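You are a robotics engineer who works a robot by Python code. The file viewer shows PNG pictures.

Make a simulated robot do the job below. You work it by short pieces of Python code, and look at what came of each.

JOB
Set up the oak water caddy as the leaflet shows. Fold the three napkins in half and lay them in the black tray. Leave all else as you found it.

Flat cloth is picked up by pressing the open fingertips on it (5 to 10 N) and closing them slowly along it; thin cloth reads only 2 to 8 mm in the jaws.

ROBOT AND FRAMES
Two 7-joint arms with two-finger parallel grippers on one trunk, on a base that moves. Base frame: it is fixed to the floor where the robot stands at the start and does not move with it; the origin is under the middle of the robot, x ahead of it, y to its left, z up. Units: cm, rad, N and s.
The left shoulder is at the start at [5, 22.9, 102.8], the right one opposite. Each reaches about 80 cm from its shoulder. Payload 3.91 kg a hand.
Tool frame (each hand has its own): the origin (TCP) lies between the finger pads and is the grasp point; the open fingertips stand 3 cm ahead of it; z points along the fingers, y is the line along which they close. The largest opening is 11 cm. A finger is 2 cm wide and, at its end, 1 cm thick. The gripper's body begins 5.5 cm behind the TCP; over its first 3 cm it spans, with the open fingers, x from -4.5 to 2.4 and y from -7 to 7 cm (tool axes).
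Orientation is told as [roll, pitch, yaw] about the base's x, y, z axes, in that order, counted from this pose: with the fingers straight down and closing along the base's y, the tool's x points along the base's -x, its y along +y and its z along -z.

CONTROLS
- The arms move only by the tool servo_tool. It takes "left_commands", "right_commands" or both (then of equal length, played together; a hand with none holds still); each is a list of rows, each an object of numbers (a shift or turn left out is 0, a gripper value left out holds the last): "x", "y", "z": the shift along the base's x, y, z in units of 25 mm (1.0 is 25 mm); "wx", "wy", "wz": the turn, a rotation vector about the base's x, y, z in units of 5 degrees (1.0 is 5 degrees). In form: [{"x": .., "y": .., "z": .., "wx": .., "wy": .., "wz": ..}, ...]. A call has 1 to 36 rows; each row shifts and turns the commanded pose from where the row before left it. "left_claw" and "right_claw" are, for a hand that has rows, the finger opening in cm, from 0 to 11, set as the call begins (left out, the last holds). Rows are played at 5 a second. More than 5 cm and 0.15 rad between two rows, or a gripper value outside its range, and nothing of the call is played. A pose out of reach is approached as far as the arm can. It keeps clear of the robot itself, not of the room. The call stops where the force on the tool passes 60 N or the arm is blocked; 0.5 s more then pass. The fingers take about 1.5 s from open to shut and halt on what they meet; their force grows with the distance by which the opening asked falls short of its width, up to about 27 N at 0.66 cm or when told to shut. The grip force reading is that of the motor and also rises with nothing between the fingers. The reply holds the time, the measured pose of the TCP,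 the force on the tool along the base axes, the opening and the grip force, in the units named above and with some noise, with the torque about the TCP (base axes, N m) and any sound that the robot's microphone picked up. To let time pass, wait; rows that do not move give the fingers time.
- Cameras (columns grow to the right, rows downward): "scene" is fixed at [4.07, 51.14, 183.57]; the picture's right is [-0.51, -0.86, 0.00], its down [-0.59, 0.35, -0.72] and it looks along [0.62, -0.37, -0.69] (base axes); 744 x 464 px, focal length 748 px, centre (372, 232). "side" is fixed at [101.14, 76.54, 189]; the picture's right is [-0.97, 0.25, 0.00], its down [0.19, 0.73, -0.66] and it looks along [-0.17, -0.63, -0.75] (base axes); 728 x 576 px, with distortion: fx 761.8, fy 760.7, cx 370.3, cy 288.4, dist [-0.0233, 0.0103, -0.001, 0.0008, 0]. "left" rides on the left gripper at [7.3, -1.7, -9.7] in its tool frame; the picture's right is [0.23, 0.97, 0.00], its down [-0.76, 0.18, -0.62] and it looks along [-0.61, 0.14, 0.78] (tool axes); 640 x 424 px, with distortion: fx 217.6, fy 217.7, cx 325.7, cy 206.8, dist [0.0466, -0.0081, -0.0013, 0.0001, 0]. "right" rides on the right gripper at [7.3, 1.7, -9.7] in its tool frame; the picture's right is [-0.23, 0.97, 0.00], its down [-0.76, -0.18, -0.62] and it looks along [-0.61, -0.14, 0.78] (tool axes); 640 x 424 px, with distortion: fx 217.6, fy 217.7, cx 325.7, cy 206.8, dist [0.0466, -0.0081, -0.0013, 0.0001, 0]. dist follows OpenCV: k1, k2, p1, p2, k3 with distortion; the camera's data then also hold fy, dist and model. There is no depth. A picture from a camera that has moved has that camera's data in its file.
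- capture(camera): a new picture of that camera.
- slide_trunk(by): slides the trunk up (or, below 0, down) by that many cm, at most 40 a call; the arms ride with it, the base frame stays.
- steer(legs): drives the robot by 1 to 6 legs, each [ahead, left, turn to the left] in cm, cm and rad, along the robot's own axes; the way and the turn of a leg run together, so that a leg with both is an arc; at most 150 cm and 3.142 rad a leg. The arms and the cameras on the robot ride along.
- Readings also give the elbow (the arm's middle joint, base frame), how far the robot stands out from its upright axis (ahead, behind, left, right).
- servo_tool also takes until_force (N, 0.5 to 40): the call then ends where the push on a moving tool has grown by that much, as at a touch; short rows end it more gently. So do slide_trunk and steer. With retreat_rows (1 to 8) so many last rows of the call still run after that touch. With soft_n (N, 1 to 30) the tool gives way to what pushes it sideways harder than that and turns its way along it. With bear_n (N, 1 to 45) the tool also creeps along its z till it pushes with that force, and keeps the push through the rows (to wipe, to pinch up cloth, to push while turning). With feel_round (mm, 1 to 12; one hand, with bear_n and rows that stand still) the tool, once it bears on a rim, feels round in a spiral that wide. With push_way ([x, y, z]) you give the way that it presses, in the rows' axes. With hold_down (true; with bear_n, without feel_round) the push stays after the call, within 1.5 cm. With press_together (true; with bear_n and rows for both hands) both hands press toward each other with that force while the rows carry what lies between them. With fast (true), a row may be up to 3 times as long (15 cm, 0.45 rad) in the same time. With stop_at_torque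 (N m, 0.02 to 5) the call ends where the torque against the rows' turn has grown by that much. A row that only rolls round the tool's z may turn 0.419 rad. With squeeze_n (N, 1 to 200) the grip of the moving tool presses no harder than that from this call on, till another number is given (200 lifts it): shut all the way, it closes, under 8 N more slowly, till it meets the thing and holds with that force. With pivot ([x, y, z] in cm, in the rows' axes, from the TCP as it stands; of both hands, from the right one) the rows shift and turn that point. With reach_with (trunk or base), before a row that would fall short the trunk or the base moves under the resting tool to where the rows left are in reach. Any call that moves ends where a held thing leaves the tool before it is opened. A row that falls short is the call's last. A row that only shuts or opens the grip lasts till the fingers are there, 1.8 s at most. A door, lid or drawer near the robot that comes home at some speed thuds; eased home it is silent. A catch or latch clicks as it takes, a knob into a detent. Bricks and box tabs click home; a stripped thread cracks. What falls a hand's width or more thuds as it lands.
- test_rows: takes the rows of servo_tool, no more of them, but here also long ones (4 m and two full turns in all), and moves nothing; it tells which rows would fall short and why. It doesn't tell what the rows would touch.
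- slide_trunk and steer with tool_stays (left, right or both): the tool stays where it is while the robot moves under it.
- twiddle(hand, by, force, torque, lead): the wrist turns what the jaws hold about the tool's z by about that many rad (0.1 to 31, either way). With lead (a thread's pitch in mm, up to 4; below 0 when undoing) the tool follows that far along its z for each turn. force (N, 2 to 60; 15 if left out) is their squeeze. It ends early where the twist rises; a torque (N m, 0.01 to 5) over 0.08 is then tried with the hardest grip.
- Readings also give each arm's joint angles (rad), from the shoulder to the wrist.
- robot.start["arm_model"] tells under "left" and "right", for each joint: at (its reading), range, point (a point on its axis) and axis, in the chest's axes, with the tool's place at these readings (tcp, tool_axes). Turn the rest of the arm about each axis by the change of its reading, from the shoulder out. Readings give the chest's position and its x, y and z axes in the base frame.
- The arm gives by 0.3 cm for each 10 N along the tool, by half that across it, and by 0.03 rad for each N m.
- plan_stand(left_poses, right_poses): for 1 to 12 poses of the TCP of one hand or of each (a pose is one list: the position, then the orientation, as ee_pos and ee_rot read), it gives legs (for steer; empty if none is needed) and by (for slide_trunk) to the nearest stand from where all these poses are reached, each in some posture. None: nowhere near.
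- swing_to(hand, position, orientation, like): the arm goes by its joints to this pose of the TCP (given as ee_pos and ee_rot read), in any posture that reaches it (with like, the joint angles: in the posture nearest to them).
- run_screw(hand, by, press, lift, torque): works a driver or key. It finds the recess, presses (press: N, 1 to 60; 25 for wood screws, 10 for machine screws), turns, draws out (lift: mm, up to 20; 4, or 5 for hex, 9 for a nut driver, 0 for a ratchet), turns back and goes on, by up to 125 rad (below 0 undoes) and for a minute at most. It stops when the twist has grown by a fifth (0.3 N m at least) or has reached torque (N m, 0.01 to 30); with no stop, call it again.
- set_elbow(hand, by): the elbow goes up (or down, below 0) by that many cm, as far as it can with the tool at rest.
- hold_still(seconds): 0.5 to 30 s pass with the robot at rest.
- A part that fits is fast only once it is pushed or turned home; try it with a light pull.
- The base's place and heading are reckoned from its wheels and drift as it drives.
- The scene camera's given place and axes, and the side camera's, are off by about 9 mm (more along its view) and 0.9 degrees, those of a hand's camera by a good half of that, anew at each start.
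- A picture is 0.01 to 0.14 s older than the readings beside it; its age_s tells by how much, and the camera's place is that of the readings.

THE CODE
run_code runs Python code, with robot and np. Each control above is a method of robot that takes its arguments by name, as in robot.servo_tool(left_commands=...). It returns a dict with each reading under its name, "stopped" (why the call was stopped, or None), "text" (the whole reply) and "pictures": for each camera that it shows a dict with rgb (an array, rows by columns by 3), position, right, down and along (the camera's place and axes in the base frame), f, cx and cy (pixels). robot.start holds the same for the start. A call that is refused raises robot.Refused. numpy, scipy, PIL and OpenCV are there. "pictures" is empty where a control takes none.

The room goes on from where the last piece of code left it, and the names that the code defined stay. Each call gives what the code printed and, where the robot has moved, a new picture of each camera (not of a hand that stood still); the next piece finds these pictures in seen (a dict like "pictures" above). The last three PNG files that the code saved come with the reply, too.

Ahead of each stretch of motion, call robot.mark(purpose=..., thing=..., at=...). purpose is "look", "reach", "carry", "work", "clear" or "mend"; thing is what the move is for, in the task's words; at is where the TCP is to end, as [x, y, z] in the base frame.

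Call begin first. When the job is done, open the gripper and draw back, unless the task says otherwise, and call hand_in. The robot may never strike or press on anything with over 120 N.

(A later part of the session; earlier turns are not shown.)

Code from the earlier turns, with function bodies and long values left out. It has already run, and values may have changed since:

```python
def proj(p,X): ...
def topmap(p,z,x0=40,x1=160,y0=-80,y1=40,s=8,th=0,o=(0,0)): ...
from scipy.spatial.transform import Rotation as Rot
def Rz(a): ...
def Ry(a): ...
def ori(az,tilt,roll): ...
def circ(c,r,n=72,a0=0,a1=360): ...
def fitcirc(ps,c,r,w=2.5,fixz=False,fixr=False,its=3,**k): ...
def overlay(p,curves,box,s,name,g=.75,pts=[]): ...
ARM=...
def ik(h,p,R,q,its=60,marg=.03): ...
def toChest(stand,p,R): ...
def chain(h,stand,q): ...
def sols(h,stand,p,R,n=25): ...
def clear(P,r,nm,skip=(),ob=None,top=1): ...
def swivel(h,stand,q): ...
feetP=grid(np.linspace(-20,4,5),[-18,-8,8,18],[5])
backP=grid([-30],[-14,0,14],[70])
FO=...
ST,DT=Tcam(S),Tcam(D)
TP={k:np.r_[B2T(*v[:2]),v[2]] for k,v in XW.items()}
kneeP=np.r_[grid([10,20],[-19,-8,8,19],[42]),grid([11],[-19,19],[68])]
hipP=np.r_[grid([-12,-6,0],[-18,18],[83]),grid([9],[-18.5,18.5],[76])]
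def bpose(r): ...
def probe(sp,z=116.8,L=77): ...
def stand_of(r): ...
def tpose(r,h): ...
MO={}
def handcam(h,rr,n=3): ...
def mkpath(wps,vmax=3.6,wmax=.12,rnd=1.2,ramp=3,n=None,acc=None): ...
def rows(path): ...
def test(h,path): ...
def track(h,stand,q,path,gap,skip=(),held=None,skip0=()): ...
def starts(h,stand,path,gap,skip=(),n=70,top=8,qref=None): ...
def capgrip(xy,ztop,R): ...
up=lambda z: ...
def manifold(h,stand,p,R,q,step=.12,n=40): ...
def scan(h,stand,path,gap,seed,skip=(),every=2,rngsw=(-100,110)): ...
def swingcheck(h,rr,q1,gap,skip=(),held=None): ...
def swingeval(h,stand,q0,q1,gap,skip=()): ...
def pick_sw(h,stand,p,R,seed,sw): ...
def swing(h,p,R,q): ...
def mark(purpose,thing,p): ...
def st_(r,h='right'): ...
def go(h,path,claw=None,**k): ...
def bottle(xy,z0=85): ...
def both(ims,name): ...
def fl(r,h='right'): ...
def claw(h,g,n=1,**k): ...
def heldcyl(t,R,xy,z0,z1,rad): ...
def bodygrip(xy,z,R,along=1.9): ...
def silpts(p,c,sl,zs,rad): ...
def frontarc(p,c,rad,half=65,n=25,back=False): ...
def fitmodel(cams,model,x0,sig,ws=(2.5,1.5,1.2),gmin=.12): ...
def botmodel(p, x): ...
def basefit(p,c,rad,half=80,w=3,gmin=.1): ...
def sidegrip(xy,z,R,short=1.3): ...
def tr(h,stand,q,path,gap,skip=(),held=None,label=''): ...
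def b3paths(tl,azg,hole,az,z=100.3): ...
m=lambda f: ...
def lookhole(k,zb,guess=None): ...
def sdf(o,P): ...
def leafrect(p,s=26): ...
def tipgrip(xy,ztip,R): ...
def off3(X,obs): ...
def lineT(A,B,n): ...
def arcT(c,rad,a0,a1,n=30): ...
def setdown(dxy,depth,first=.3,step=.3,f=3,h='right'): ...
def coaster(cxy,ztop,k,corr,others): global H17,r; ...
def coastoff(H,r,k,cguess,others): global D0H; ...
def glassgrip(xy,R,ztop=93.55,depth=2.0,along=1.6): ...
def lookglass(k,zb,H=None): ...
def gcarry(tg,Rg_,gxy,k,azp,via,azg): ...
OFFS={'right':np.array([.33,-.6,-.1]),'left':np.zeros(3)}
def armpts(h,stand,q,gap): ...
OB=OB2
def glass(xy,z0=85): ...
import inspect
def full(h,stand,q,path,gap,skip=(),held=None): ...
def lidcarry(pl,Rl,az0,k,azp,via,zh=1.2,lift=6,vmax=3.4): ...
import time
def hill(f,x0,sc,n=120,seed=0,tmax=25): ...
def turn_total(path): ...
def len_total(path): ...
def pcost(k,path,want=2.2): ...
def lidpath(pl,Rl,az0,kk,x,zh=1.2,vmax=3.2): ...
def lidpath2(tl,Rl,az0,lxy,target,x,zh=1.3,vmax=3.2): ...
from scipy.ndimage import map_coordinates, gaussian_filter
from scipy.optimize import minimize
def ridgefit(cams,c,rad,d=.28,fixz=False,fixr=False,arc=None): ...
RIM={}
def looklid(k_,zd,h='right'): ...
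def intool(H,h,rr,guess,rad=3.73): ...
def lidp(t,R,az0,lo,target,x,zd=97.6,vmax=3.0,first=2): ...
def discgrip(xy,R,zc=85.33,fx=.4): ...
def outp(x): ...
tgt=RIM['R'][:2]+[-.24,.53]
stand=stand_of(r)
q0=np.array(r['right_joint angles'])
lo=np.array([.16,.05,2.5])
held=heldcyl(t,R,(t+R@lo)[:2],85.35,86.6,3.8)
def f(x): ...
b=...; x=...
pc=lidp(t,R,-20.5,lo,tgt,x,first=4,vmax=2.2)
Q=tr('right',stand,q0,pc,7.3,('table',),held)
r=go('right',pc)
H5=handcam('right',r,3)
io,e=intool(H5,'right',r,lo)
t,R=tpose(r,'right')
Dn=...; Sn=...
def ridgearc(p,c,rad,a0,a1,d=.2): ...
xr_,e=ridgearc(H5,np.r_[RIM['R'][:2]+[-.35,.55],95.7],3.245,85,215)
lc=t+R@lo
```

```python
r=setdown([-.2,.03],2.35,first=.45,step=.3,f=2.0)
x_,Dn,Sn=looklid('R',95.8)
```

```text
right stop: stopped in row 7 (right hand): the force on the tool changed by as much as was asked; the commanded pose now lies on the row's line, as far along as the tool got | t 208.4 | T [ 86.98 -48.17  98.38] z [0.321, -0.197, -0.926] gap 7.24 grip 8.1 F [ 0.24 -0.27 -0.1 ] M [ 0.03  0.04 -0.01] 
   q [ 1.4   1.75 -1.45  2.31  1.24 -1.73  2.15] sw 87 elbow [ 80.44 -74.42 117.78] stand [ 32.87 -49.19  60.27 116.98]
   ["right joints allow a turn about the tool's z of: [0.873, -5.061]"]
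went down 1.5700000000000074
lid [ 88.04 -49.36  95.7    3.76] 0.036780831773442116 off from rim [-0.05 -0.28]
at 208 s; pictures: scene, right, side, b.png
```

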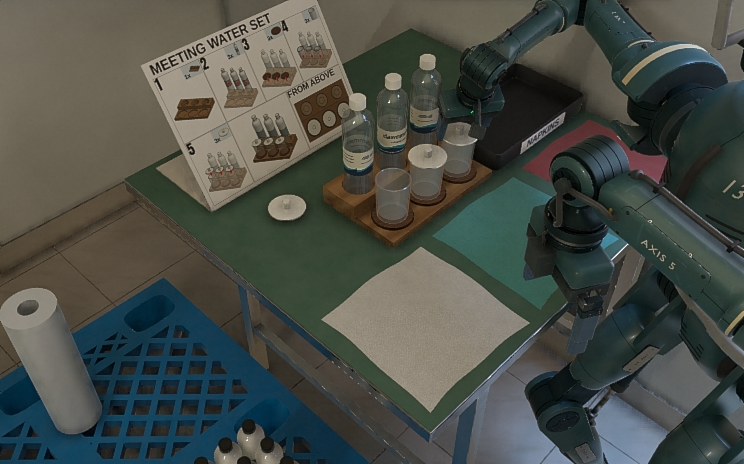

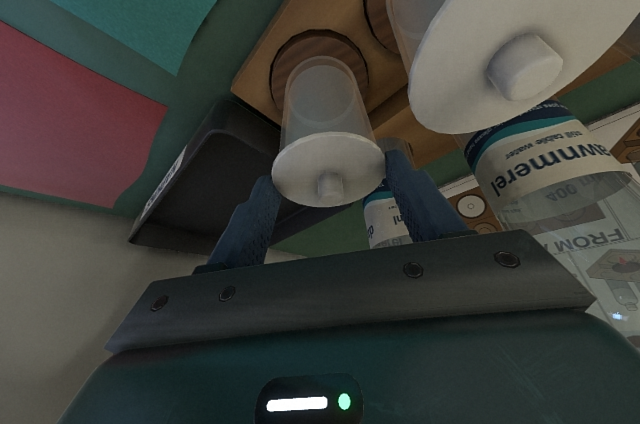

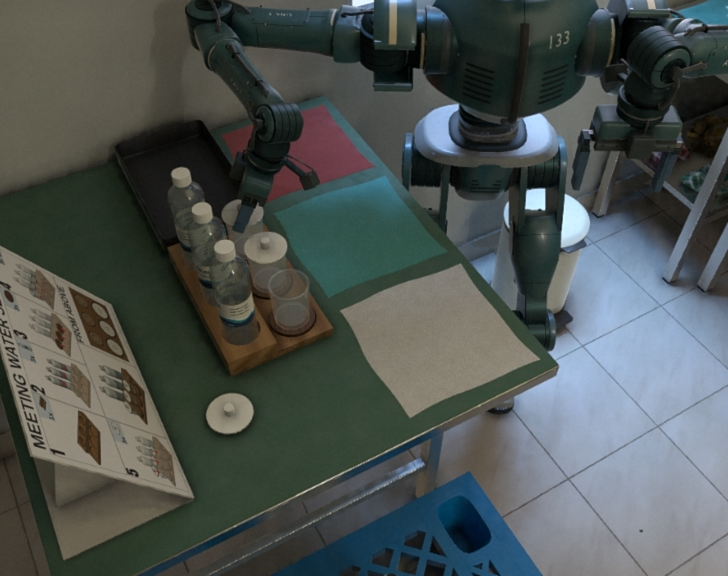

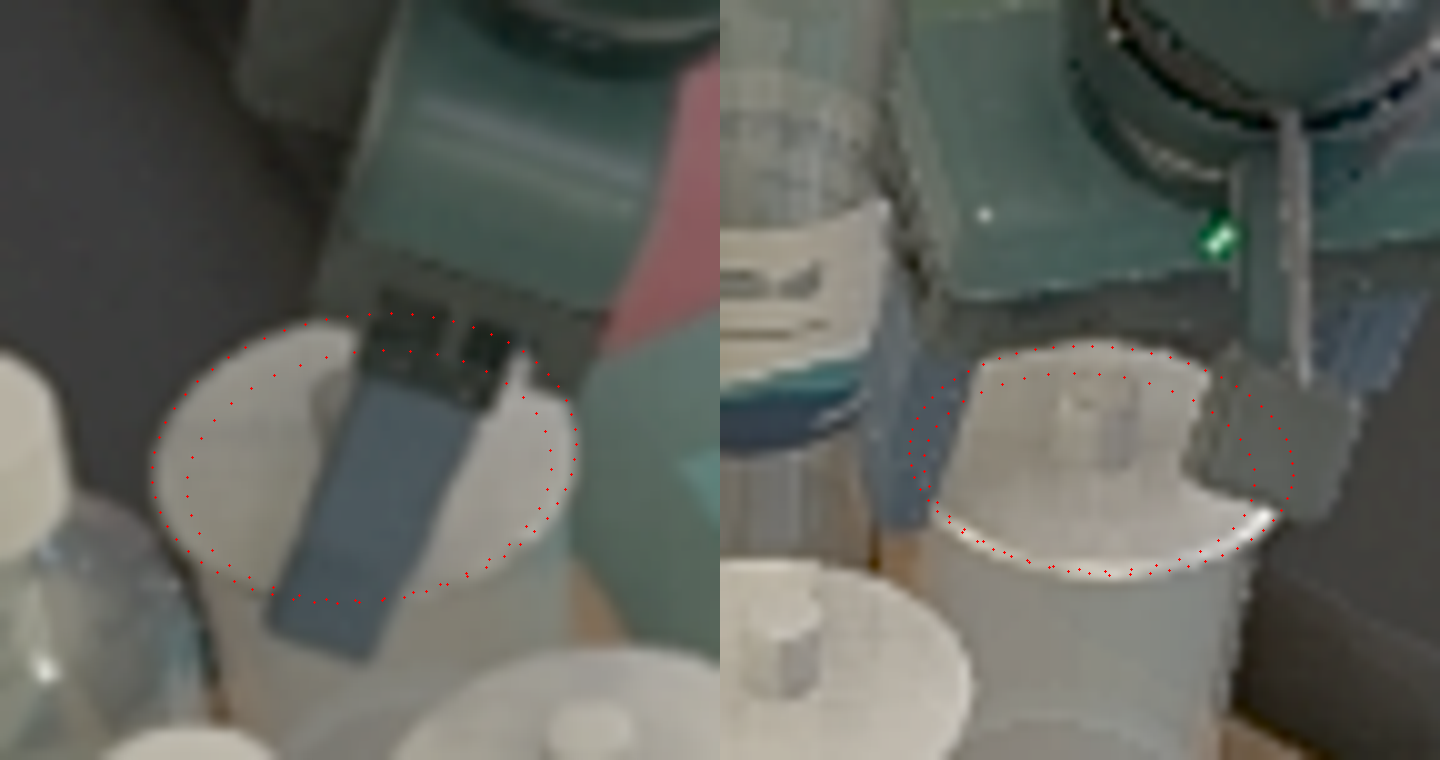

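```python
for h in ('left','right'): print(h,ARM[h]['lim'].T)
print(TP); print(OFFS)
t_,R_,Ps=chain('right',stand_of(r),np.array(r['right_joint angles'])); print(Ps,t_,np.linalg.norm(np.diff(Ps,axis=0),axis=1),np.linalg.norm(t_-Ps[5]))
```

```text
left [[-1.15 -0.4  -2.57  0.03 -2.86 -2.01 -3.  ]
 [ 2.97  2.57  2.57  2.51  2.86  2.01  3.  ]]
right [[-1.15 -0.4  -2.57  0.03 -2.86 -2.01 -3.  ]
 [ 2.97  2.57  2.57  2.51  2.86  2.01  3.  ]]
{'cadBL': array([101.38, -24.78,  89.1 ]), 'cadBR': array([101.6 , -54.48,  88.99]), 'cadMR': array([ 93.06, -54.42,  89.05]), 'cadFL': array([ 82.78, -24.84,  86.43]), 'cadFR': array([ 82.75, -54.43,  86.44]), 'hL': array([ 97.23, -30.11,  88.99]), 'hM': array([ 97.23, -39.59,  89.  ]), 'hR': array([ 97.24, -49.08,  89.01]), 'rL': array([ 87.93, -30.15,  86.43]), 'rM': array([ 87.92, -39.69,  86.43]), 'rR': array([ 87.94, -49.11,  86.45]), 'redBL': array([ 79.74, -61.01,  84.99]), 'redBR': array([ 79.24, -85.88,  85.02]), 'tealBR': array([ 79.31, -57.35,  85.02]), 'tealBL': array([ 79.7 , -32.41,  85.01]), 'lidA': array([119.4 , -74.71,  87.75]), 'lidB': array([117.71, -61.75,  87.76]), 'redFR': array([ 54.19, -85.01,  85.03]), 'redFL': array([ 54.64, -60.31,  84.98]), 'tealFR': array([ 54.17, -56.64,  84.97]), 'whBR': array([ 79.42, -28.81,  85.02]), 'whBL': array([79.89, -3.91, 84.99]), 'coast': array([85.75, -6.36, 88.12]), 'lidC': array([104.57, -17.93,  87.74]), 'whFL': array([54.68, -3.22, 85.  ]), 'whFR': array([ 54.28, -28.18,  84.99]), 'tealFL': array([ 54.79, -31.76,  85.03])}
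{'right': array([ 0.33, -0.6 , -0.1 ]), 'left': array([0., 0., 0.])}
[[ 49.64 -53.01 116.98]
 [ 55.24 -56.2  116.98]
 [ 62.41 -62.12 117.26]
 [ 80.4  -74.4  117.81]
 [ 81.9  -64.72 117.2 ]
 [ 80.86 -44.39 115.96]
 [ 82.63 -45.49 110.87]] [ 86.96 -48.17  98.37] [ 6.44  9.3  21.79  9.81 20.39  5.5 ] 19.000526362007477
at 208 s; pictures: none, as the robot has not moved
```

```python
OB['lidR']=('cyl',*RIM['R'][:2],3.76,95.55,96.0); OB['knobR']=('cyl',*RIM['R'][:2],.8,96,97.7)
def Rx(a): return Rot.from_rotvec([a,0,0]).as_matrix()
def nori(fwd=0,az=-90,side=0): return Rx(np.radians(side))@Ry(-np.radians(fwd))@ori(az,0,0)
def families(h,stand,p,R,gap=3,n=14):
    out=[]
    for q in sols(h,stand,np.array(p,float),R,n):
        if any(np.abs(np.array(M)-q).max(1).min()<.2 for M in out): continue
        M=manifold(h,stand,np.array(p,float),R,q,step=.15,n=40)
        if M: out.append(M)
    return out
def descr(h,stand,p,R,gap=3):
    s=''
    for M in families(h,stand,p,R):
        good=[(swivel(h,stand,q),q) for q in M if clear(*armpts(h,stand,q,gap),('table','tray'))[0]>1.5]
        s+='\n     sw %d..%d'%(swivel(h,stand,M[0]),swivel(h,stand,M[-1]))
        if good: s+=' ok %s  %s .. %s'%([int(g[0]) for g in good][::max(1,len(good)//7)],good[0][1].round(1),good[-1][1].round(1))
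    return s
for stand_ in [(39,-53,-12,120),(38,-52,10,120)]:
    print(stand_)
    for nm_,p,R_ in [('white',(67,-24.3,88.2),nori()),('red',(67,-81.3,88.2),nori()),('redup',(67,-81.3,105),nori()),('far',(96,-81.5,101),nori(20)),('near',(86,-81.5,89.5),nori(25))]:
        print('  ',nm_,descr('right',stand_,p,R_))
```

```text
(39, -53, -12, 120)
   white 
   red 
     sw 42..48
     sw 54..133
     sw 54..132
   redup 
     sw 55..111
     sw 40..80
     sw 55..111
     sw 42..79
   far 
     sw -159..-155 ok [-159, -155]  [ 0.9 -0.3  0.2  1.3  2.8  1.8 -1.9] .. [ 0.9 -0.3  0.3  1.3  2.8  1.8 -1.9]
     sw 37..162
     sw -179..174 ok [-179, -173, -168, -162, -157, -152, 169, 174]  [ 0.9 -0.1 -0.1  1.3  0.  -1.9  1.5] .. [ 0.9 -0.  -0.1  1.3  0.1 -1.9  1.5]
   near 
     sw -176..177 ok [-176, -170, -164, -158, -154, 172, 177]  [ 0.4 -0.1 -0.   1.8  0.  -1.7  1.4] .. [ 0.4 -0.  -0.1  1.8  0.1 -1.7  1.5]
     sw 45..157
(38, -52, 10, 120)
   white 
   red 
     sw -54..-43 ok [-54, -48, -43]  [ 1.9 -0.3  2.4  2.4 -1.1 -0.9 -0.4] .. [ 2.  -0.2  2.5  2.4 -1.1 -0.7 -0.5]
     sw 12..78
     sw -54..-43 ok [-54, -48, -43]  [ 1.9 -0.3  2.4  2.4  2.   0.9  2.8] .. [ 2.  -0.2  2.5  2.4  2.   0.7  2.6]
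     sw 79..132
     sw 38..78
   redup 
   far 
     sw 62..156
     sw 62..156
     sw -148..-121 ok [-148, -142, -137, -131, -126, -121]  [ 0.9 -0.1  0.6  1.7  2.6  2.  -2.2] .. [ 1.1 -0.4  1.   1.7  2.3  1.7 -2.5]
     sw -60..-29 ok [-60, -55, -50, -44, -39, -34, -29]  [ 2.  -0.4  2.1  1.7 -1.6 -1.   0.4] .. [ 2.2 -0.1  2.5  1.7 -2.  -0.6  0.5]
     sw 28..72
   near 
     sw -54..-38 ok [-54, -49, -43, -38]  [ 1.8 -0.4  2.3  2.1 -0.9 -0.9 -0.3] .. [ 2.  -0.2  2.5  2.1 -0.9 -0.7 -0.5]
     sw 18..36
     sw 18..64
     sw 54..65
     sw 65..161
     sw -179..174 ok [-179, -174, -168, -162, -157, -151, -146, 168, 174]  [ 0.2  0.1  0.4  2.1  0.1 -1.8  1.4] .. [ 0.1  0.1  0.4  2.1  0.2 -1.8  1.5]
     sw -143..-143 ok [-143]  [ 0.5 -0.4  0.8  2.1  2.8  1.7 -2.3] .. [ 0.5 -0.4  0.8  2.1  2.8  1.7 -2.3]
at 208 s; pictures: none, as the robot has not moved
```

```python
print(hipP.min(0),hipP.max(0),kneeP.min(0),kneeP.max(0),backP.min(0),backP.max(0),feetP.min(0),feetP.max(0)); print(FO); print(MO.keys())
st0=stand_of(r); Zc=Rz(np.radians(st0[2])); oc=np.array([st0[0],st0[1],st0[3]])
def boxl(x0,x1,y0,y1,z0,z1,n=14):
    L=[]
    for a_ in (x0,x1):
        for b_ in (y0,y1): L.append(np.linspace([a_,b_,z0],[a_,b_,z1],n))
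        for c_ in (z0,z1): L.append(np.linspace([a_,y0,c_],[a_,y1,c_],n))
    for b_ in (y0,y1):
        for c_ in (z0,z1): L.append(np.linspace([x0,b_,c_],[x1,b_,c_],n))
    return L
cur=[l@Zc.T+oc for l in boxl(-10,10,-17,17,-42,-30,20)]+[circ([0,0,z],rr_,60)@Zc.T+oc for z,rr_ in [(0,16.5),(-12,15),(-24,8)]]
overlay(Dn,cur,(330,0,690,360),3,'a.png',g=.55); overlay(Sn,cur,(480,40,744,464),3,'b.png',g=.55);
```

```text
[-12.  -18.5  76. ] [ 9.  18.5 83. ] [ 10. -19.  42.] [20. 19. 68.] [-30. -14.  70.] [-30.  14.  70.] [-20. -18.   5.] [ 4. 18.  5.]
{'bin': ('cyl', -7.5, -68.3, 12.2, 0, 38), 'pedal': ('cyl', -8.9, -53, 5, 0, 6), 'legL': ('box', 57.3, 61.7, -25.7, -21.3, 0, 80), 'legR': ('box', 57.3, 61.7, -88, -83, 0, 80), 'pallet': ('box', 49.9, 170, -18.3, 60, 0, 15), 'wall': ('box', -100, 200, -120, -89, 0, 250), 'top': ('box', 52.8, 135, -88.4, -0.7, 81.3, 85), 'apron': ('box', 57.3, 131, -86, -22, 73, 82)}
dict_keys(['right', 'left'])
at 208 s; pictures: a.png, b.png
```

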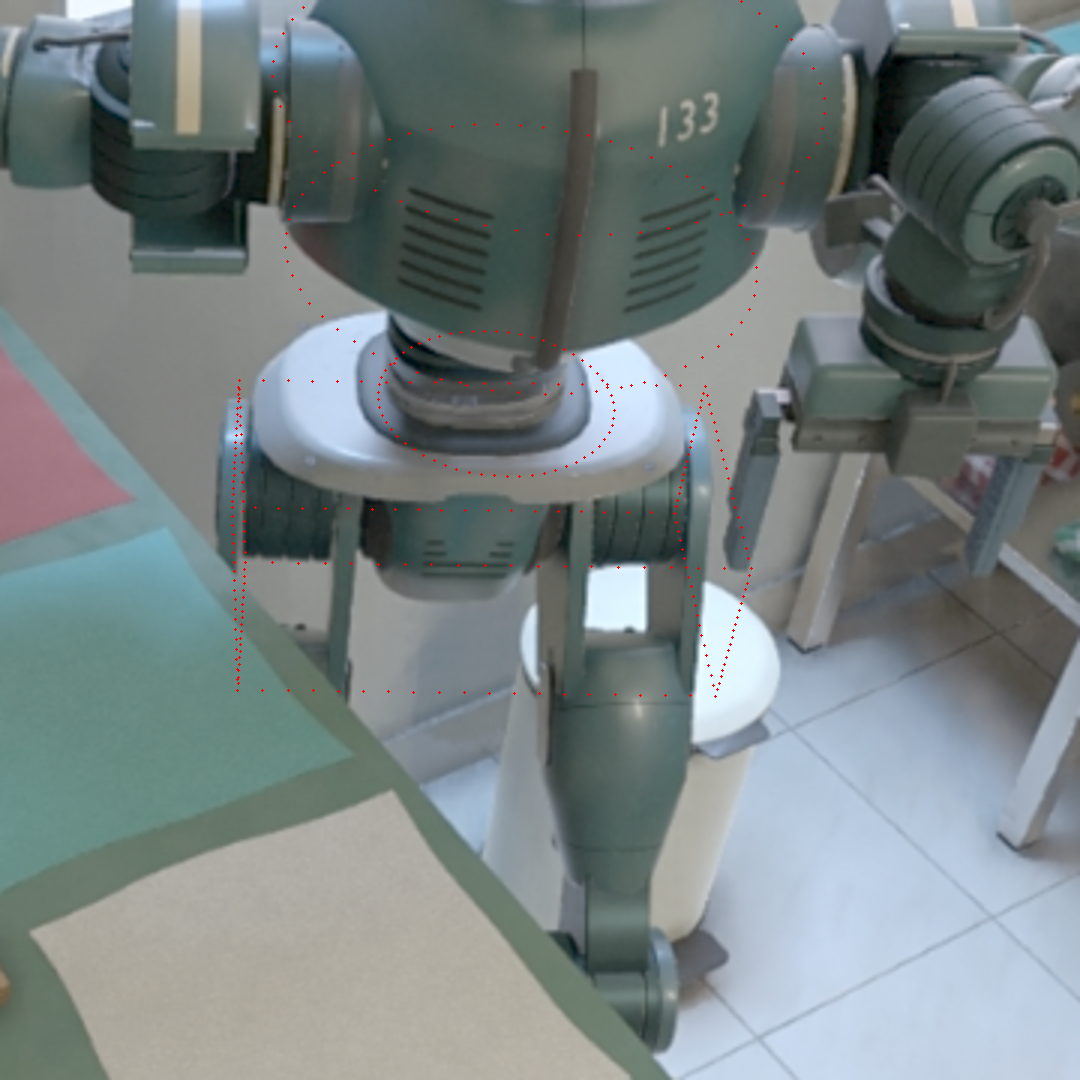

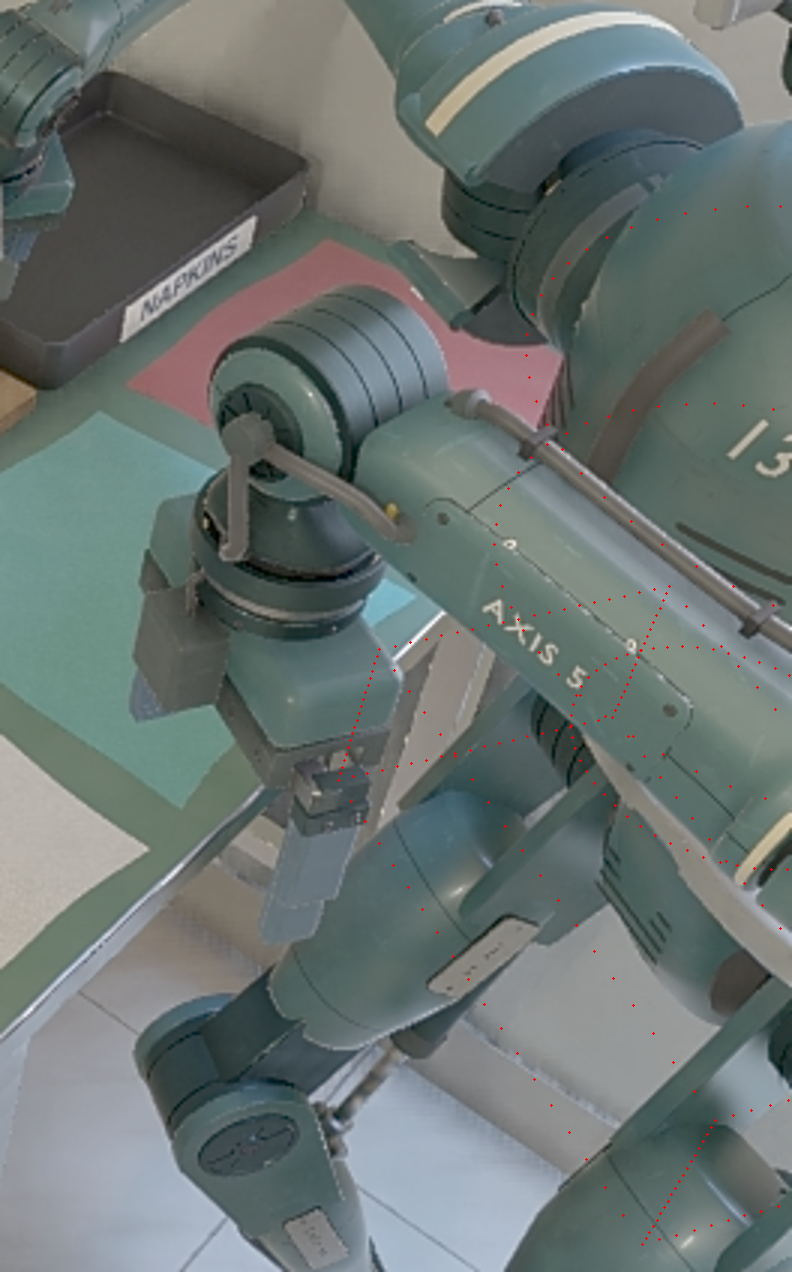

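```python
def brighten(p,g=.5,k=1.6):
    q=dict(p); a=np.asarray(p['rgb'],float)/255; q['rgb']=(np.clip(a*k*1.6,0,1)**g*255).astype(np.uint8); return q
ims=[topmap(brighten(p_,.9),z,76,108,-94,-50,s=18) for p_,z in [(DT,89.2),(ST,89.2)]]; both(ims,'a.png')
ims=[topmap(brighten(p_,.9),z,76,108,-94,-50,s=18) for p_,z in [(DT,85.4),(ST,85.4)]]; both(ims,'b.png')
```

```text
at 208 s; pictures: a.png, b.png
```

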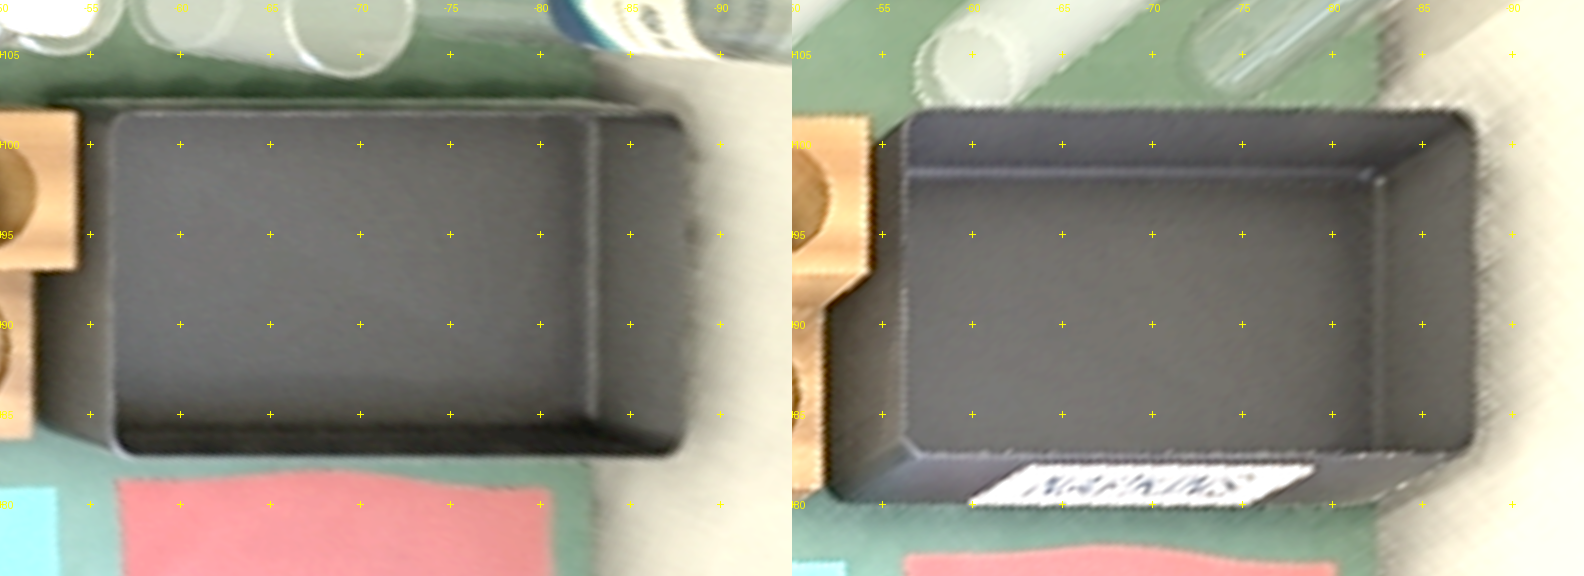

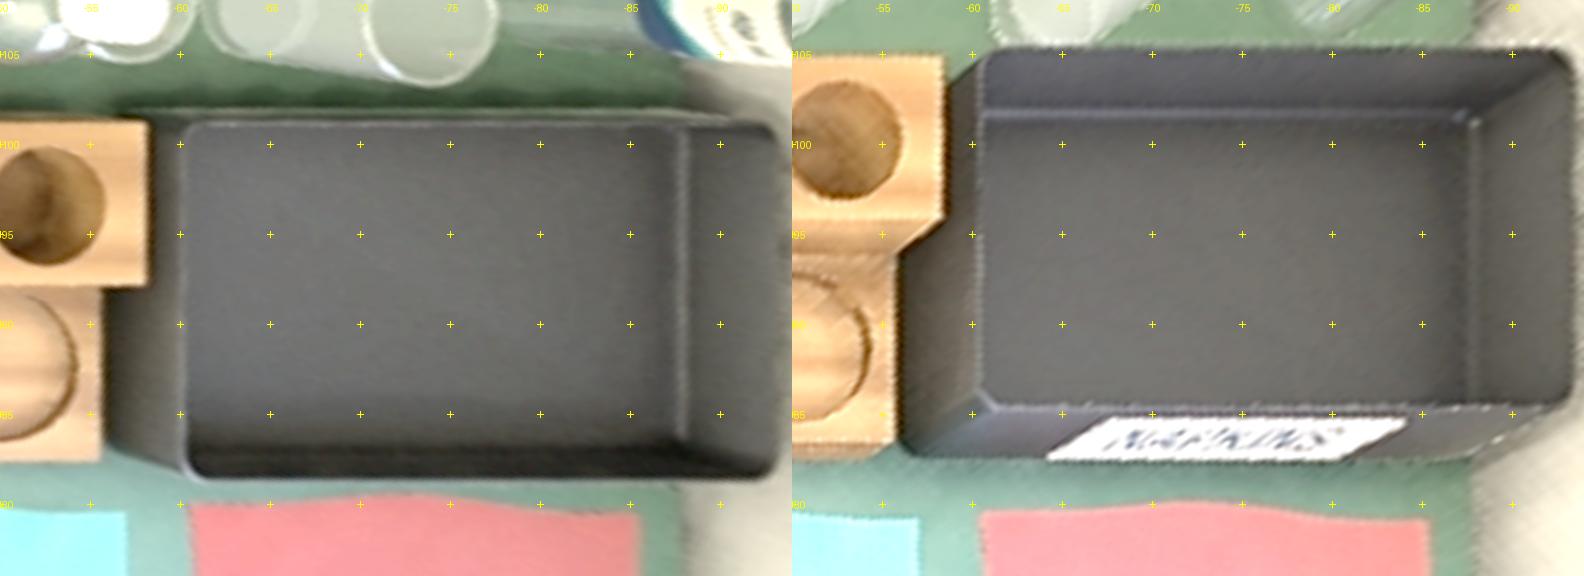

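```python
OB.pop('tray',None)
OB['trayN']=('box',82.6,83.0,-88,-56,85,89.2); OB['trayF']=('box',101.6,102,-88,-56,85,89.2); OB['trayL']=('box',82.6,102,-56.4,-56,85,89.2); OB['trayR']=('box',82.6,102,-88,-87.6,85,89.2)
def selfclear(h,stand,q):
    _,_,Ps=chain(h,stand,q); P=np.r_[np.linspace(Ps[1],Ps[3],7)[2:],np.linspace(Ps[3],Ps[5],7)[1:]]
    P=(P-[stand[0],stand[1],stand[3]])@Rz(np.radians(stand[2])); rad=np.r_[[5]*4,6,[5]*6]
    e=(P-[1,0,-3])/[15.5,16,20]; n=np.linalg.norm(e,axis=1); dch=np.linalg.norm(P-[1,0,-3],axis=1)*(1-1/n)
    dh=sdf(('box',-11,6,-16.5,16.5,-45,-33),P)-2; dw=sdf(('cyl',0,0,8,-32,-18),P)
    return float((np.minimum(np.minimum(dch,dh),dw)-rad).min())
def tp(u,v,z,fwd=0,az=-90): R=nori(fwd,az); return (np.array([u,v,z],float)-3*R[:,2],R)
SP=18.6; VT=-72.0; NV={'red':-73.0,'teal':-44.5,'white':-16.0}
def napway(v0,sg):
    d=sg*SP/2; a=v0+d; b=VT+d
    if abs(v0-VT)<5: mid=[tp(69,a,94,10),tp(76,b,100.7,30)]
    else: mid=[tp(68,a,93,6),tp(70,a-6,99,20),tp(76,b+2,100.7,30)]
    return [tp(67.1,a,85.2)]+mid+[tp(92,b,100.7,30),tp(97.5,b,98.5,30),tp(97.3,b,95.3,30),tp(89,b,87,28)]
def backway(v1,sg):
    d=sg*SP/2; b=VT+d
    return [tp(89,b,87,28),tp(86.5,b,93,26),tp(78,b+(v1-VT)*.15,93.5,14),tp(68,v1+d,91,0),tp(67.1,v1+d,85.2)]
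def run(h,stand,q,path,gap=3,skip=('table','LC')):
    k=full(h,stand,q,path,gap,skip)
    if k is None: return None
    k['self']=round(min(selfclear(h,stand,q) for q in k['Q']),1); k['sw']=[int(swivel(h,stand,q)) for q in k['Q']]
    k['wall']=round(min(float((lambda a:(sdf(OB['wall'],a[0])-a[1]).min())(armpts(h,stand,q,gap))) for q in k['Q']),1)
    k['tab']=round(min(float((lambda a:(sdf(OB['table'],a[0][-13:])-a[1][-13:]).min())(armpts(h,stand,q,gap))) for q in k['Q']),1)
    return k
def rep(k): return 'FAIL' if k is None else 'mg %.2f sp %.2f cl %s self %s wall %s tab %s sw %s'%(k['mg'],k['sp'],k['cl'],k['self'],k['wall'],k['tab'],k['sw'][::3])
for F_ in [(37,-50.5,-8,128.2),(36,-50,0,128.2)]:
    print(F_)
    M=manifold('right',F_,*tp(67.1,NV['red']-SP/2,85.2),np.array([0.1,0.1,0.0,2.1,0.2,-1.8,1.5]),step=.08,n=40)
    for q in M[::4]: print('   ',int(swivel('right',F_,q)),q,round(selfclear('right',F_,q),1),clear(*armpts('right',F_,q,3),('table',)))
    q=min(M,key=lambda q:abs(swivel('right',F_,q)-168))
    for nm_,w in [('red',napway(NV['red'],-1)),('back',backway(NV['teal'],-1)),('teal',napway(NV['teal'],-1))]:
        k=run('right',F_,q,mkpath(w)); print('  ',nm_,rep(k))
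        if k is None: break
        q=k['Q'][-1]
```

```text
(37, -50.5, -8, 128.2)
    -178 [-0.02 -0.03  0.17  2.   -0.03 -1.98  1.25] -1.9 (2.3, 'wall', 'wrist')
    -166 [ 0.02 -0.19  0.28  2.   -0.2  -1.96  1.07] -4.9 (2.3, 'wall', 'wrist')
    -155 [ 0.07 -0.34  0.41  2.   -0.37 -1.91  0.9 ] -3.2 (2.3, 'wall', 'wrist')
    79 [ 1.11  1.09 -1.76  2.    1.09 -1.14  2.47] 12.0 (-18.3, 'wall', 'elbow')
    86 [ 0.91  1.1  -1.53  2.    1.05 -1.22  2.42] 11.9 (-18.2, 'wall', 'elbow')
    92 [ 0.72  1.09 -1.3   2.    1.01 -1.3   2.37] 11.7 (-17.8, 'wall', 'elbow')
    99 [ 0.53  1.05 -1.07  2.    0.96 -1.38  2.32] 11.4 (-17.0, 'wall', 'elbow')
    106 [ 0.36  0.98 -0.84  2.    0.9  -1.47  2.25] 11.0 (-15.8, 'wall', 'elbow')
    116 [ 0.21  0.88 -0.63  2.    0.82 -1.58  2.16] 10.4 (-13.8, 'wall', 'elbow')
    126 [ 0.09  0.75 -0.44  2.    0.72 -1.69  2.04] 9.5 (-10.9, 'wall', 'elbow')
    138 [ 0.02  0.6  -0.28  2.    0.59 -1.79  1.91] 8.4 (-7.1, 'wall', 'elbow')
    149 [-0.03  0.43 -0.15  2.    0.44 -1.88  1.75] 7.1 (-2.7, 'wall', 'elbow')
    161 [-0.04  0.26 -0.03  2.    0.28 -1.94  1.58] 5.7 (2.0, 'wall', 'elbow')
    172 [-0.04  0.1   0.08  2.    0.11 -1.97  1.4 ] 1.8 (2.3, 'wall', 'wrist')
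   red mg 0.03 sp 0.16 cl (-3.1, 'wall', 'elbow', 4) self 4.2 wall -3.1 tab 9.9 sw [167, 154, 154, 157, 159, 159, 157]
   back mg 0.03 sp 0.20 cl (-0.9, 'wall', 'elbow', 4) self 5.3 wall -0.9 tab 9.2 sw [157, 156, 158, 149, 144, 146]
   teal mg 0.03 sp 0.16 cl (-17.1, 'wall', 'elbow', 12) self 5.3 wall -17.1 tab 9.9 sw [146, 146, 131, 121, 109, 115, 120, 117, 114]
(36, -50, 0, 128.2)
    76 [ 0.96  1.28 -1.65  2.06  1.06 -1.09  2.49] 12.4 (-18.1, 'wall', 'elbow')
    80 [ 0.75  1.28 -1.41  2.06  1.04 -1.15  2.45] 12.3 (-18.1, 'wall', 'elbow')
    84 [ 0.55  1.26 -1.18  2.06  1.02 -1.2   2.42] 12.1 (-17.9, 'wall', 'elbow')
    89 [ 0.35  1.22 -0.94  2.06  0.99 -1.27  2.37] 12.0 (-17.6, 'wall', 'elbow')
    96 [ 0.17  1.16 -0.71  2.06  0.95 -1.34  2.32] 11.7 (-16.9, 'wall', 'elbow')
    104 [ 0.01  1.06 -0.49  2.06  0.89 -1.45  2.24] 11.2 (-15.6, 'wall', 'elbow')
    114 [-0.1   0.92 -0.3   2.06  0.81 -1.57  2.13] 10.4 (-13.2, 'wall', 'elbow')
    126 [-0.16  0.74 -0.15  2.06  0.7  -1.69  2.  ] 9.3 (-9.8, 'wall', 'elbow')
    139 [-0.18  0.56 -0.02  2.06  0.57 -1.8   1.85] 8.0 (-5.5, 'wall', 'elbow')
    151 [-0.17  0.38  0.09  2.06  0.42 -1.89  1.68] 6.6 (-0.8, 'wall', 'elbow')
    162 [-0.15  0.21  0.19  2.06  0.25 -1.95  1.5 ] 5.2 (2.3, 'wall', 'wrist')
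    174 [-0.1   0.05  0.29  2.06  0.08 -1.98  1.32] 0.8 (2.3, 'wall', 'wrist')
   red mg 0.03 sp 0.15 cl (-2.1, 'wall', 'elbow', 4) self 3.2 wall -2.1 tab 9.4 sw [168, 154, 154, 157, 159, 159, 156]
   back mg 0.03 sp 0.21 cl (-1.2, 'wall', 'elbow', 9) self 6.3 wall -1.2 tab 9.0 sw [156, 155, 157, 147, 142, 144]
   teal mg 0.03 sp 0.15 cl (-18.3, 'wall', 'elbow', 12) self 6.3 wall -18.3 tab 9.9 sw [144, 144, 129, 115, 98, 108, 116, 111, 108]
at 208 s; pictures: none, as the robot has not moved
```

```python
def napway(v0,sg,tf=38):
    d=sg*SP/2; a=v0+d; b=VT+d
    return [tp(67.1,a,85.2),tp(68,a,88.5,9),tp(71,a*.7+b*.3,95,24),tp(77,b,100.7,34),tp(92,b,100.7,tf),tp(97,b,98.5,tf),tp(96.8,b,95.3,tf-2),tp(89,b,87,28)]
def baseok(F_): 
    A=np.array([[F_[0],F_[1],5.]]); return {k:round(float(sdf(FO[k],A)[0]-30),1) for k in ('bin','legL','wall')}
qdn=np.array([0.1,0.1,0.0,2.1,0.2,-1.8,1.5]); qlo=np.array([2.13,0.59,-1.65,1.78,2.08,-1.70,-.3])
t0=time.time()
for F_ in [(u,v,hd,128.2) for u,v in [(31,-46),(33,-49),(35,-52)] for hd in (-10,-20,-30)]:
    print(F_,baseok(F_))
    M=manifold('right',F_,*tp(67.1,NV['red']-SP/2,85.2),qdn,step=.08,n=20)
    if not M: print('  none'); continue
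    for sw in (168,180):
        q=min(M,key=lambda q:abs((swivel('right',F_,q)-sw+180)%360-180))
        print('   R',q[5].round(2),rep(run('right',F_,q,mkpath(napway(NV['red'],-1),vmax=4.5))))
    ql,e=ik('left',*toChest(F_,*tp(67.1,NV['red']+SP/2,85.2)),qlo,150)
    print('   L',ql,rep(run('left',F_,ql,mkpath(napway(NV['red'],1),vmax=4.5))) if e<.01 else 'no ik')
print(time.time()-t0)
```

```text
(31, -46, -10, 128.2) {'bin': 2.3, 'legL': 3.2, 'wall': 13.0}
   R -1.92 mg 0.08 sp 0.22 cl (1.1, 'trayN', 'finger', 16) self 5.1 wall 2.3 tab 11.3 sw [169, 170, 174, 177, 178, 176]
   R -1.94 mg 0.07 sp 0.22 cl (1.1, 'trayN', 'finger', 16) self 1.9 wall 2.3 tab 10.7 sw [-179, -177, -173, -171, -171, -172]
   L [ 1.4  -0.21 -2.1   1.22  1.57 -1.05  0.09] mg 0.09 sp 0.26 cl (0.9, 'trayN', 'finger', 16) self 2.7 wall 21.5 tab 18.5 sw [-71, -65, -55, -52, -58, -60]
(31, -46, -20, 128.2) {'bin': 2.3, 'legL': 3.2, 'wall': 13.0}
   R -1.88 mg 0.13 sp 0.28 cl (1.1, 'trayN', 'finger', 16) self 4.5 wall 2.3 tab 12.9 sw [168, 169, 173, 175, 176, 175]
   R -1.89 mg 0.12 sp 0.28 cl (1.1, 'trayN', 'finger', 16) self 3.3 wall 2.3 tab 12.5 sw [-179, -178, -174, -173, -173, -173]
   L [ 1.43 -0.01 -2.11  1.41  1.51 -1.02  0.25] mg 0.30 sp 0.19 cl (0.9, 'trayN', 'finger', 16) self 5.4 wall 21.5 tab 18.9 sw [-70, -65, -56, -52, -54, -56]
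(31, -46, -30, 128.2) {'bin': 2.3, 'legL': 3.2, 'wall': 13.0}
   R -1.81 FAIL
   R -1.83 FAIL
   L [ 1.46  0.2  -2.13  1.59  1.43 -1.    0.41] mg 0.28 sp 0.16 cl (0.9, 'trayN', 'finger', 16) self 7.2 wall 21.5 tab 19.2 sw [-69, -66, -58, -54, -53, -55]
(33, -49, -10, 128.2) {'bin': 2.7, 'legL': 3.7, 'wall': 10.0}
   R -1.94 mg 0.06 sp 0.21 cl (1.1, 'trayN', 'finger', 16) self 4.4 wall 2.3 tab 10.3 sw [168, 168, 172, 174, 175, 174]
   R -1.96 mg 0.05 sp 0.21 cl (1.1, 'trayN', 'finger', 16) self 0.0 wall 2.3 tab 9.9 sw [179, -179, -176, -174, -173, -174]
   L [ 1.43 -0.13 -2.12  1.41  1.5  -1.03  0.21] mg 0.22 sp 0.20 cl (0.9, 'trayN', 'finger', 16) self 4.1 wall 21.5 tab 18.8 sw [-70, -65, -56, -52, -55, -57]
(33, -49, -20, 128.2) {'bin': 2.7, 'legL': 3.7, 'wall': 10.0}
   R -1.91 mg 0.10 sp 0.24 cl (1.1, 'trayN', 'finger', 16) self 4.2 wall 2.3 tab 12.3 sw [167, 168, 171, 173, 173, 173]
   R -1.92 mg 0.08 sp 0.24 cl (1.1, 'trayN', 'finger', 16) self 1.8 wall 2.3 tab 11.7 sw [179, -179, -176, -175, -175, -175]
   L [ 1.45  0.06 -2.13  1.58  1.43 -1.01  0.37] mg 0.28 sp 0.16 cl (0.9, 'trayN', 'finger', 16) self 6.0 wall 21.5 tab 19.1 sw [-70, -66, -57, -53, -53, -55]
(33, -49, -30, 128.2) {'bin': 2.7, 'legL': 3.7, 'wall': 10.0}
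   R -1.86 mg 0.13 sp 0.32 cl (1.1, 'trayN', 'finger', 16) self 2.9 wall 2.3 tab 13.4 sw [168, 169, 172, 173, 172, 173]
   R -1.87 mg 0.08 sp 0.32 cl (1.1, 'trayN', 'finger', 16) self 2.2 wall 2.3 tab 13.0 sw [-179, -178, -175, -174, -177, -175]
   L [ 1.47  0.26 -2.16  1.74  1.34 -0.99  0.53] mg 0.25 sp 0.14 cl (0.9, 'trayN', 'finger', 16) self 7.5 wall 21.5 tab 19.3 sw [-69, -66, -59, -55, -53, -55]
(35, -52, -10, 128.2) {'bin': 3.3, 'legL': 4.5, 'wall': 7.0}
   R -1.95 mg 0.05 sp 0.19 cl (1.1, 'trayN', 'finger', 16) self 4.0 wall 2.3 tab 9.6 sw [167, 167, 170, 172, 173, 172]
   R -1.97 mg 0.04 sp 0.19 cl (1.1, 'trayN', 'finger', 16) self -1.1 wall 2.3 tab 9.1 sw [178, 179, -177, -176, -176, -176]
   L [ 1.45 -0.06 -2.15  1.58  1.42 -1.01  0.33] mg 0.29 sp 0.17 cl (0.9, 'trayN', 'finger', 16) self 4.9 wall 21.5 tab 19.1 sw [-70, -66, -57, -53, -54, -56]
(35, -52, -20, 128.2) {'bin': 3.3, 'legL': 4.5, 'wall': 7.0}
   R -1.93 mg 0.08 sp 0.22 cl (1.1, 'trayN', 'finger', 16) self 4.0 wall 2.3 tab 11.3 sw [167, 167, 169, 171, 171, 171]
   R -1.95 mg 0.06 sp 0.22 cl (1.1, 'trayN', 'finger', 16) self -0.9 wall 2.3 tab 10.8 sw [-178, -177, -175, -174, -175, -174]
   L [ 1.47  0.12 -2.17  1.73  1.34 -1.    0.49] mg 0.26 sp 0.15 cl (0.9, 'trayN', 'finger', 16) self 6.4 wall 21.5 tab 19.3 sw [-69, -66, -59, -54, -53, -55]
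(35, -52, -30, 128.2) {'bin': 3.3, 'legL': 4.5, 'wall': 7.0}
   R -1.89 mg 0.11 sp 0.27 cl (1.1, 'trayN', 'finger', 16) self 2.7 wall 2.3 tab 12.7 sw [168, 168, 171, 172, 171, 172]
   R -1.91 mg 0.08 sp 0.27 cl (1.1, 'trayN', 'finger', 16) self 1.3 wall 2.3 tab 12.3 sw [179, -179, -176, -176, -178, -176]
   L [ 1.48  0.3  -2.2   1.87  1.25 -0.98  0.65] mg 0.22 sp 0.13 cl (0.9, 'trayN', 'finger', 16) self 7.8 wall 21.5 tab 19.4 sw [-69, -67, -60, -55, -53, -54]
1.3578426837921143
at 208 s; pictures: none, as the robot has not moved
```

```python
NV={'red':-72.8,'teal':-44.4,'white':-16.0}
def elb(h,stand,q): return chain(h,stand,q)[2][3]
def armwall(h,stand,q):
    P,rad,_=armpts(h,stand,q,3); return float((sdf(OB['wall'],P[-13:-3])-rad[-13:-3]).min())
def runR(stand,q,path):
    lim=ARM['right']['lim']; Q=[]
    for p,R in path:
        q,e=ik('right',*toChest(stand,p,R),q,25)
        if e>.01: return None
        Q.append(q)
    Q=np.array(Q); return dict(Q=Q,mg=np.minimum(Q-lim[:,0],lim[:,1]-Q).min(),self=min(selfclear('right',stand,q) for q in Q),wall=min(armwall('right',stand,q) for q in Q),sw=[int(swivel('right',stand,q))%360 for q in Q],sp=np.abs(np.diff(Q,axis=0)).max())
def rp(k): return 'FAIL' if k is None else 'mg %.2f sp %.2f self %.1f wall %.1f sw %s'%(k['mg'],k['sp'],k['self'],k['wall'],k['sw'][::2])
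def tealway(x,sg,v0=NV['teal']):
    u1,t1,u2,f2,z2,t2,u3,t3=x; d=sg*SP/2; a=v0+d; b=VT+d
    return [tp(67.1,a,85.2),tp(u1,a,89,t1),tp(u2,a+(b-a)*f2,z2,t2),tp(u3,b+2,100.7,t3),tp(92,b,100.7,40),tp(96.5,b,98.5,40),tp(96.3,b,95.3,38),tp(89,b,87,28)]
for F_ in [(31,-46,-20,128.2),(31,-46,-12,128.2),(30,-43,-15,128.2)]:
    print(F_,baseok(F_))
    M=manifold('right',F_,*tp(67.1,NV['teal']-SP/2,85.2),np.array([0.3,-.1,-0.3,1.7,0.3,-1.7,1.5]),step=.06,n=30)
    for sw in (140,150,160,170):
        q=min(M,key=lambda q:abs((swivel('right',F_,q)-sw+180)%360-180))
        print('  ',q,round(selfclear('right',F_,q),1),rp(runR(F_,q,mkpath(tealway([68,10,73,.25,98,32,80,40],-1),vmax=4.5))))
```

```text
(31, -46, -20, 128.2) {'bin': 2.3, 'legL': 3.2, 'wall': 13.0}
   [ 0.65  0.04 -1.17  1.51  0.61 -1.74  2.41] 4.4 mg 0.27 sp 0.27 self 4.4 wall -7.6 sw [140, 140, 137, 132, 127, 123, 124, 127, 127, 126]
   [ 0.55 -0.01 -1.05  1.51  0.48 -1.79  2.31] 3.8 mg 0.21 sp 0.27 self 3.8 wall -5.3 sw [150, 149, 146, 142, 136, 132, 133, 136, 136, 135]
   [ 0.46 -0.07 -0.93  1.51  0.34 -1.84  2.21] 3.0 mg 0.17 sp 0.27 self 3.0 wall -2.5 sw [159, 158, 155, 151, 146, 142, 143, 145, 145, 144]
   [ 0.36 -0.16 -0.8   1.51  0.15 -1.87  2.07] 2.0 mg 0.14 sp 0.27 self 2.0 wall 1.4 sw [170, 170, 166, 162, 158, 154, 154, 156, 156, 155]
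(31, -46, -12, 128.2) {'bin': 2.3, 'legL': 3.2, 'wall': 13.0}
   [ 0.6   0.17 -1.1   1.64  0.62 -1.76  2.49] 5.6 mg 0.24 sp 0.23 self 5.6 wall -9.8 sw [139, 139, 136, 130, 124, 118, 120, 124, 124, 122]
   [ 0.48  0.1  -0.95  1.64  0.46 -1.83  2.37] 4.7 mg 0.18 sp 0.23 self 4.7 wall -7.0 sw [150, 150, 147, 141, 135, 129, 131, 135, 135, 133]
   [ 0.39  0.03 -0.84  1.64  0.32 -1.87  2.26] 3.9 mg 0.13 sp 0.23 self 3.9 wall -4.2 sw [159, 159, 155, 150, 144, 139, 140, 144, 143, 142]
   [ 0.3  -0.07 -0.71  1.64  0.15 -1.91  2.11] 2.7 mg 0.10 sp 0.23 self 2.5 wall 0.0 sw [170, 170, 166, 161, 156, 151, 152, 154, 154, 153]
(30, -43, -15, 128.2) {'bin': 3.0, 'legL': 2.3, 'wall': 16.0}
   [ 0.62  0.17 -1.08  1.6   0.63 -1.74  2.39] 5.7 mg 0.26 sp 0.26 self 5.7 wall -6.2 sw [139, 138, 136, 131, 125, 121, 123, 128, 128, 126]
   [ 0.5   0.1  -0.92  1.6   0.47 -1.82  2.27] 4.8 mg 0.19 sp 0.26 self 4.8 wall -3.2 sw [150, 150, 147, 142, 137, 132, 135, 139, 139, 137]
   [ 0.42  0.03 -0.81  1.6   0.33 -1.86  2.16] 4.0 mg 0.14 sp 0.26 self 4.0 wall -0.4 sw [159, 159, 156, 151, 146, 142, 144, 147, 147, 145]
   [ 0.33 -0.07 -0.67  1.6   0.15 -1.9   2.02] 2.8 mg 0.11 sp 0.26 self 2.8 wall 3.5 sw [170, 170, 167, 162, 158, 154, 155, 158, 158, 156]
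at 208 s; pictures: none, as the robot has not moved
```

```python
for n_ in ('r1','r2','r3','r4'):
    x_=globals()[n_]
    if isinstance(x_,dict):
        print(n_,bpose(x_)*[1,1,57.3],x_.get('stands out'),x_['chest position'],x_['stopped']); print('   ',x_['text'].splitlines()[-3:])
for n_ in ('p0','pE','pn','l1','l2','m1','mid'): print(n_,globals()[n_] if np.size(globals()[n_])<12 else '..')
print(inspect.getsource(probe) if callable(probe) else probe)
```

```text
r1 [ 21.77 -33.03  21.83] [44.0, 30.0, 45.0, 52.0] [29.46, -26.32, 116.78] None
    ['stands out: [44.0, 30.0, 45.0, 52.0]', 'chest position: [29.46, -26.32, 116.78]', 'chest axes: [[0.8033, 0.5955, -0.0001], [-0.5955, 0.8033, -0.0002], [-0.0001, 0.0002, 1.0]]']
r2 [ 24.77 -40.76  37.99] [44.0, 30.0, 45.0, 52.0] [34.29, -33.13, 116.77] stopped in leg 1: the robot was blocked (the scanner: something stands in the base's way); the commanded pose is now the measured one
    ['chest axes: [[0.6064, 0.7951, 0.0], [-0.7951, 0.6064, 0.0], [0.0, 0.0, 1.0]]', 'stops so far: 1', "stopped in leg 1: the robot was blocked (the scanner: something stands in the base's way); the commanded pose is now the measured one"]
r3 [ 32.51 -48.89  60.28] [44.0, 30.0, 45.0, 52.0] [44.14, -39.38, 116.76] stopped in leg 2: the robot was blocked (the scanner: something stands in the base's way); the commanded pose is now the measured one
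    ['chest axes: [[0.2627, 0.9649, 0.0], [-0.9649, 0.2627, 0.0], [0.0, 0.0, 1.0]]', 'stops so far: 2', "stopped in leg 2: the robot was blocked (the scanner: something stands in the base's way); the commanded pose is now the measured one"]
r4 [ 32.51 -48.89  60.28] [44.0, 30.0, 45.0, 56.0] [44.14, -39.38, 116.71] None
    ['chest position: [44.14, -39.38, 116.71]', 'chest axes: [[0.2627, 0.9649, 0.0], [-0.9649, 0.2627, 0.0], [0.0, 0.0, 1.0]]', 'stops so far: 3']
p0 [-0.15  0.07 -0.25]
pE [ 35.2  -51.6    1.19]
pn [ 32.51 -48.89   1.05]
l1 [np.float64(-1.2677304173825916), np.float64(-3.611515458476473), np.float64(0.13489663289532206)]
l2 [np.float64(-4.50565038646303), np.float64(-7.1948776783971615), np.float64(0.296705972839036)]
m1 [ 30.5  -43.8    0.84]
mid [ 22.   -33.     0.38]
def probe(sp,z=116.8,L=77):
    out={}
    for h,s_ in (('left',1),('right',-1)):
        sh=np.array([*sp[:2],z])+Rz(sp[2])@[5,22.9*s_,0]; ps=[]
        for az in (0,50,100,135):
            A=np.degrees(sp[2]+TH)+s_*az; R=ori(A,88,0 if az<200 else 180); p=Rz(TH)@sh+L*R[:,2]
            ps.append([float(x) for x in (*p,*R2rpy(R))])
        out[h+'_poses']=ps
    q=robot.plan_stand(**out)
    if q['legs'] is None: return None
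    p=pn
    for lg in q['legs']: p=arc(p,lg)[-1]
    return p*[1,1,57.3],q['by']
at 208 s; pictures: none, as the robot has not moved
```

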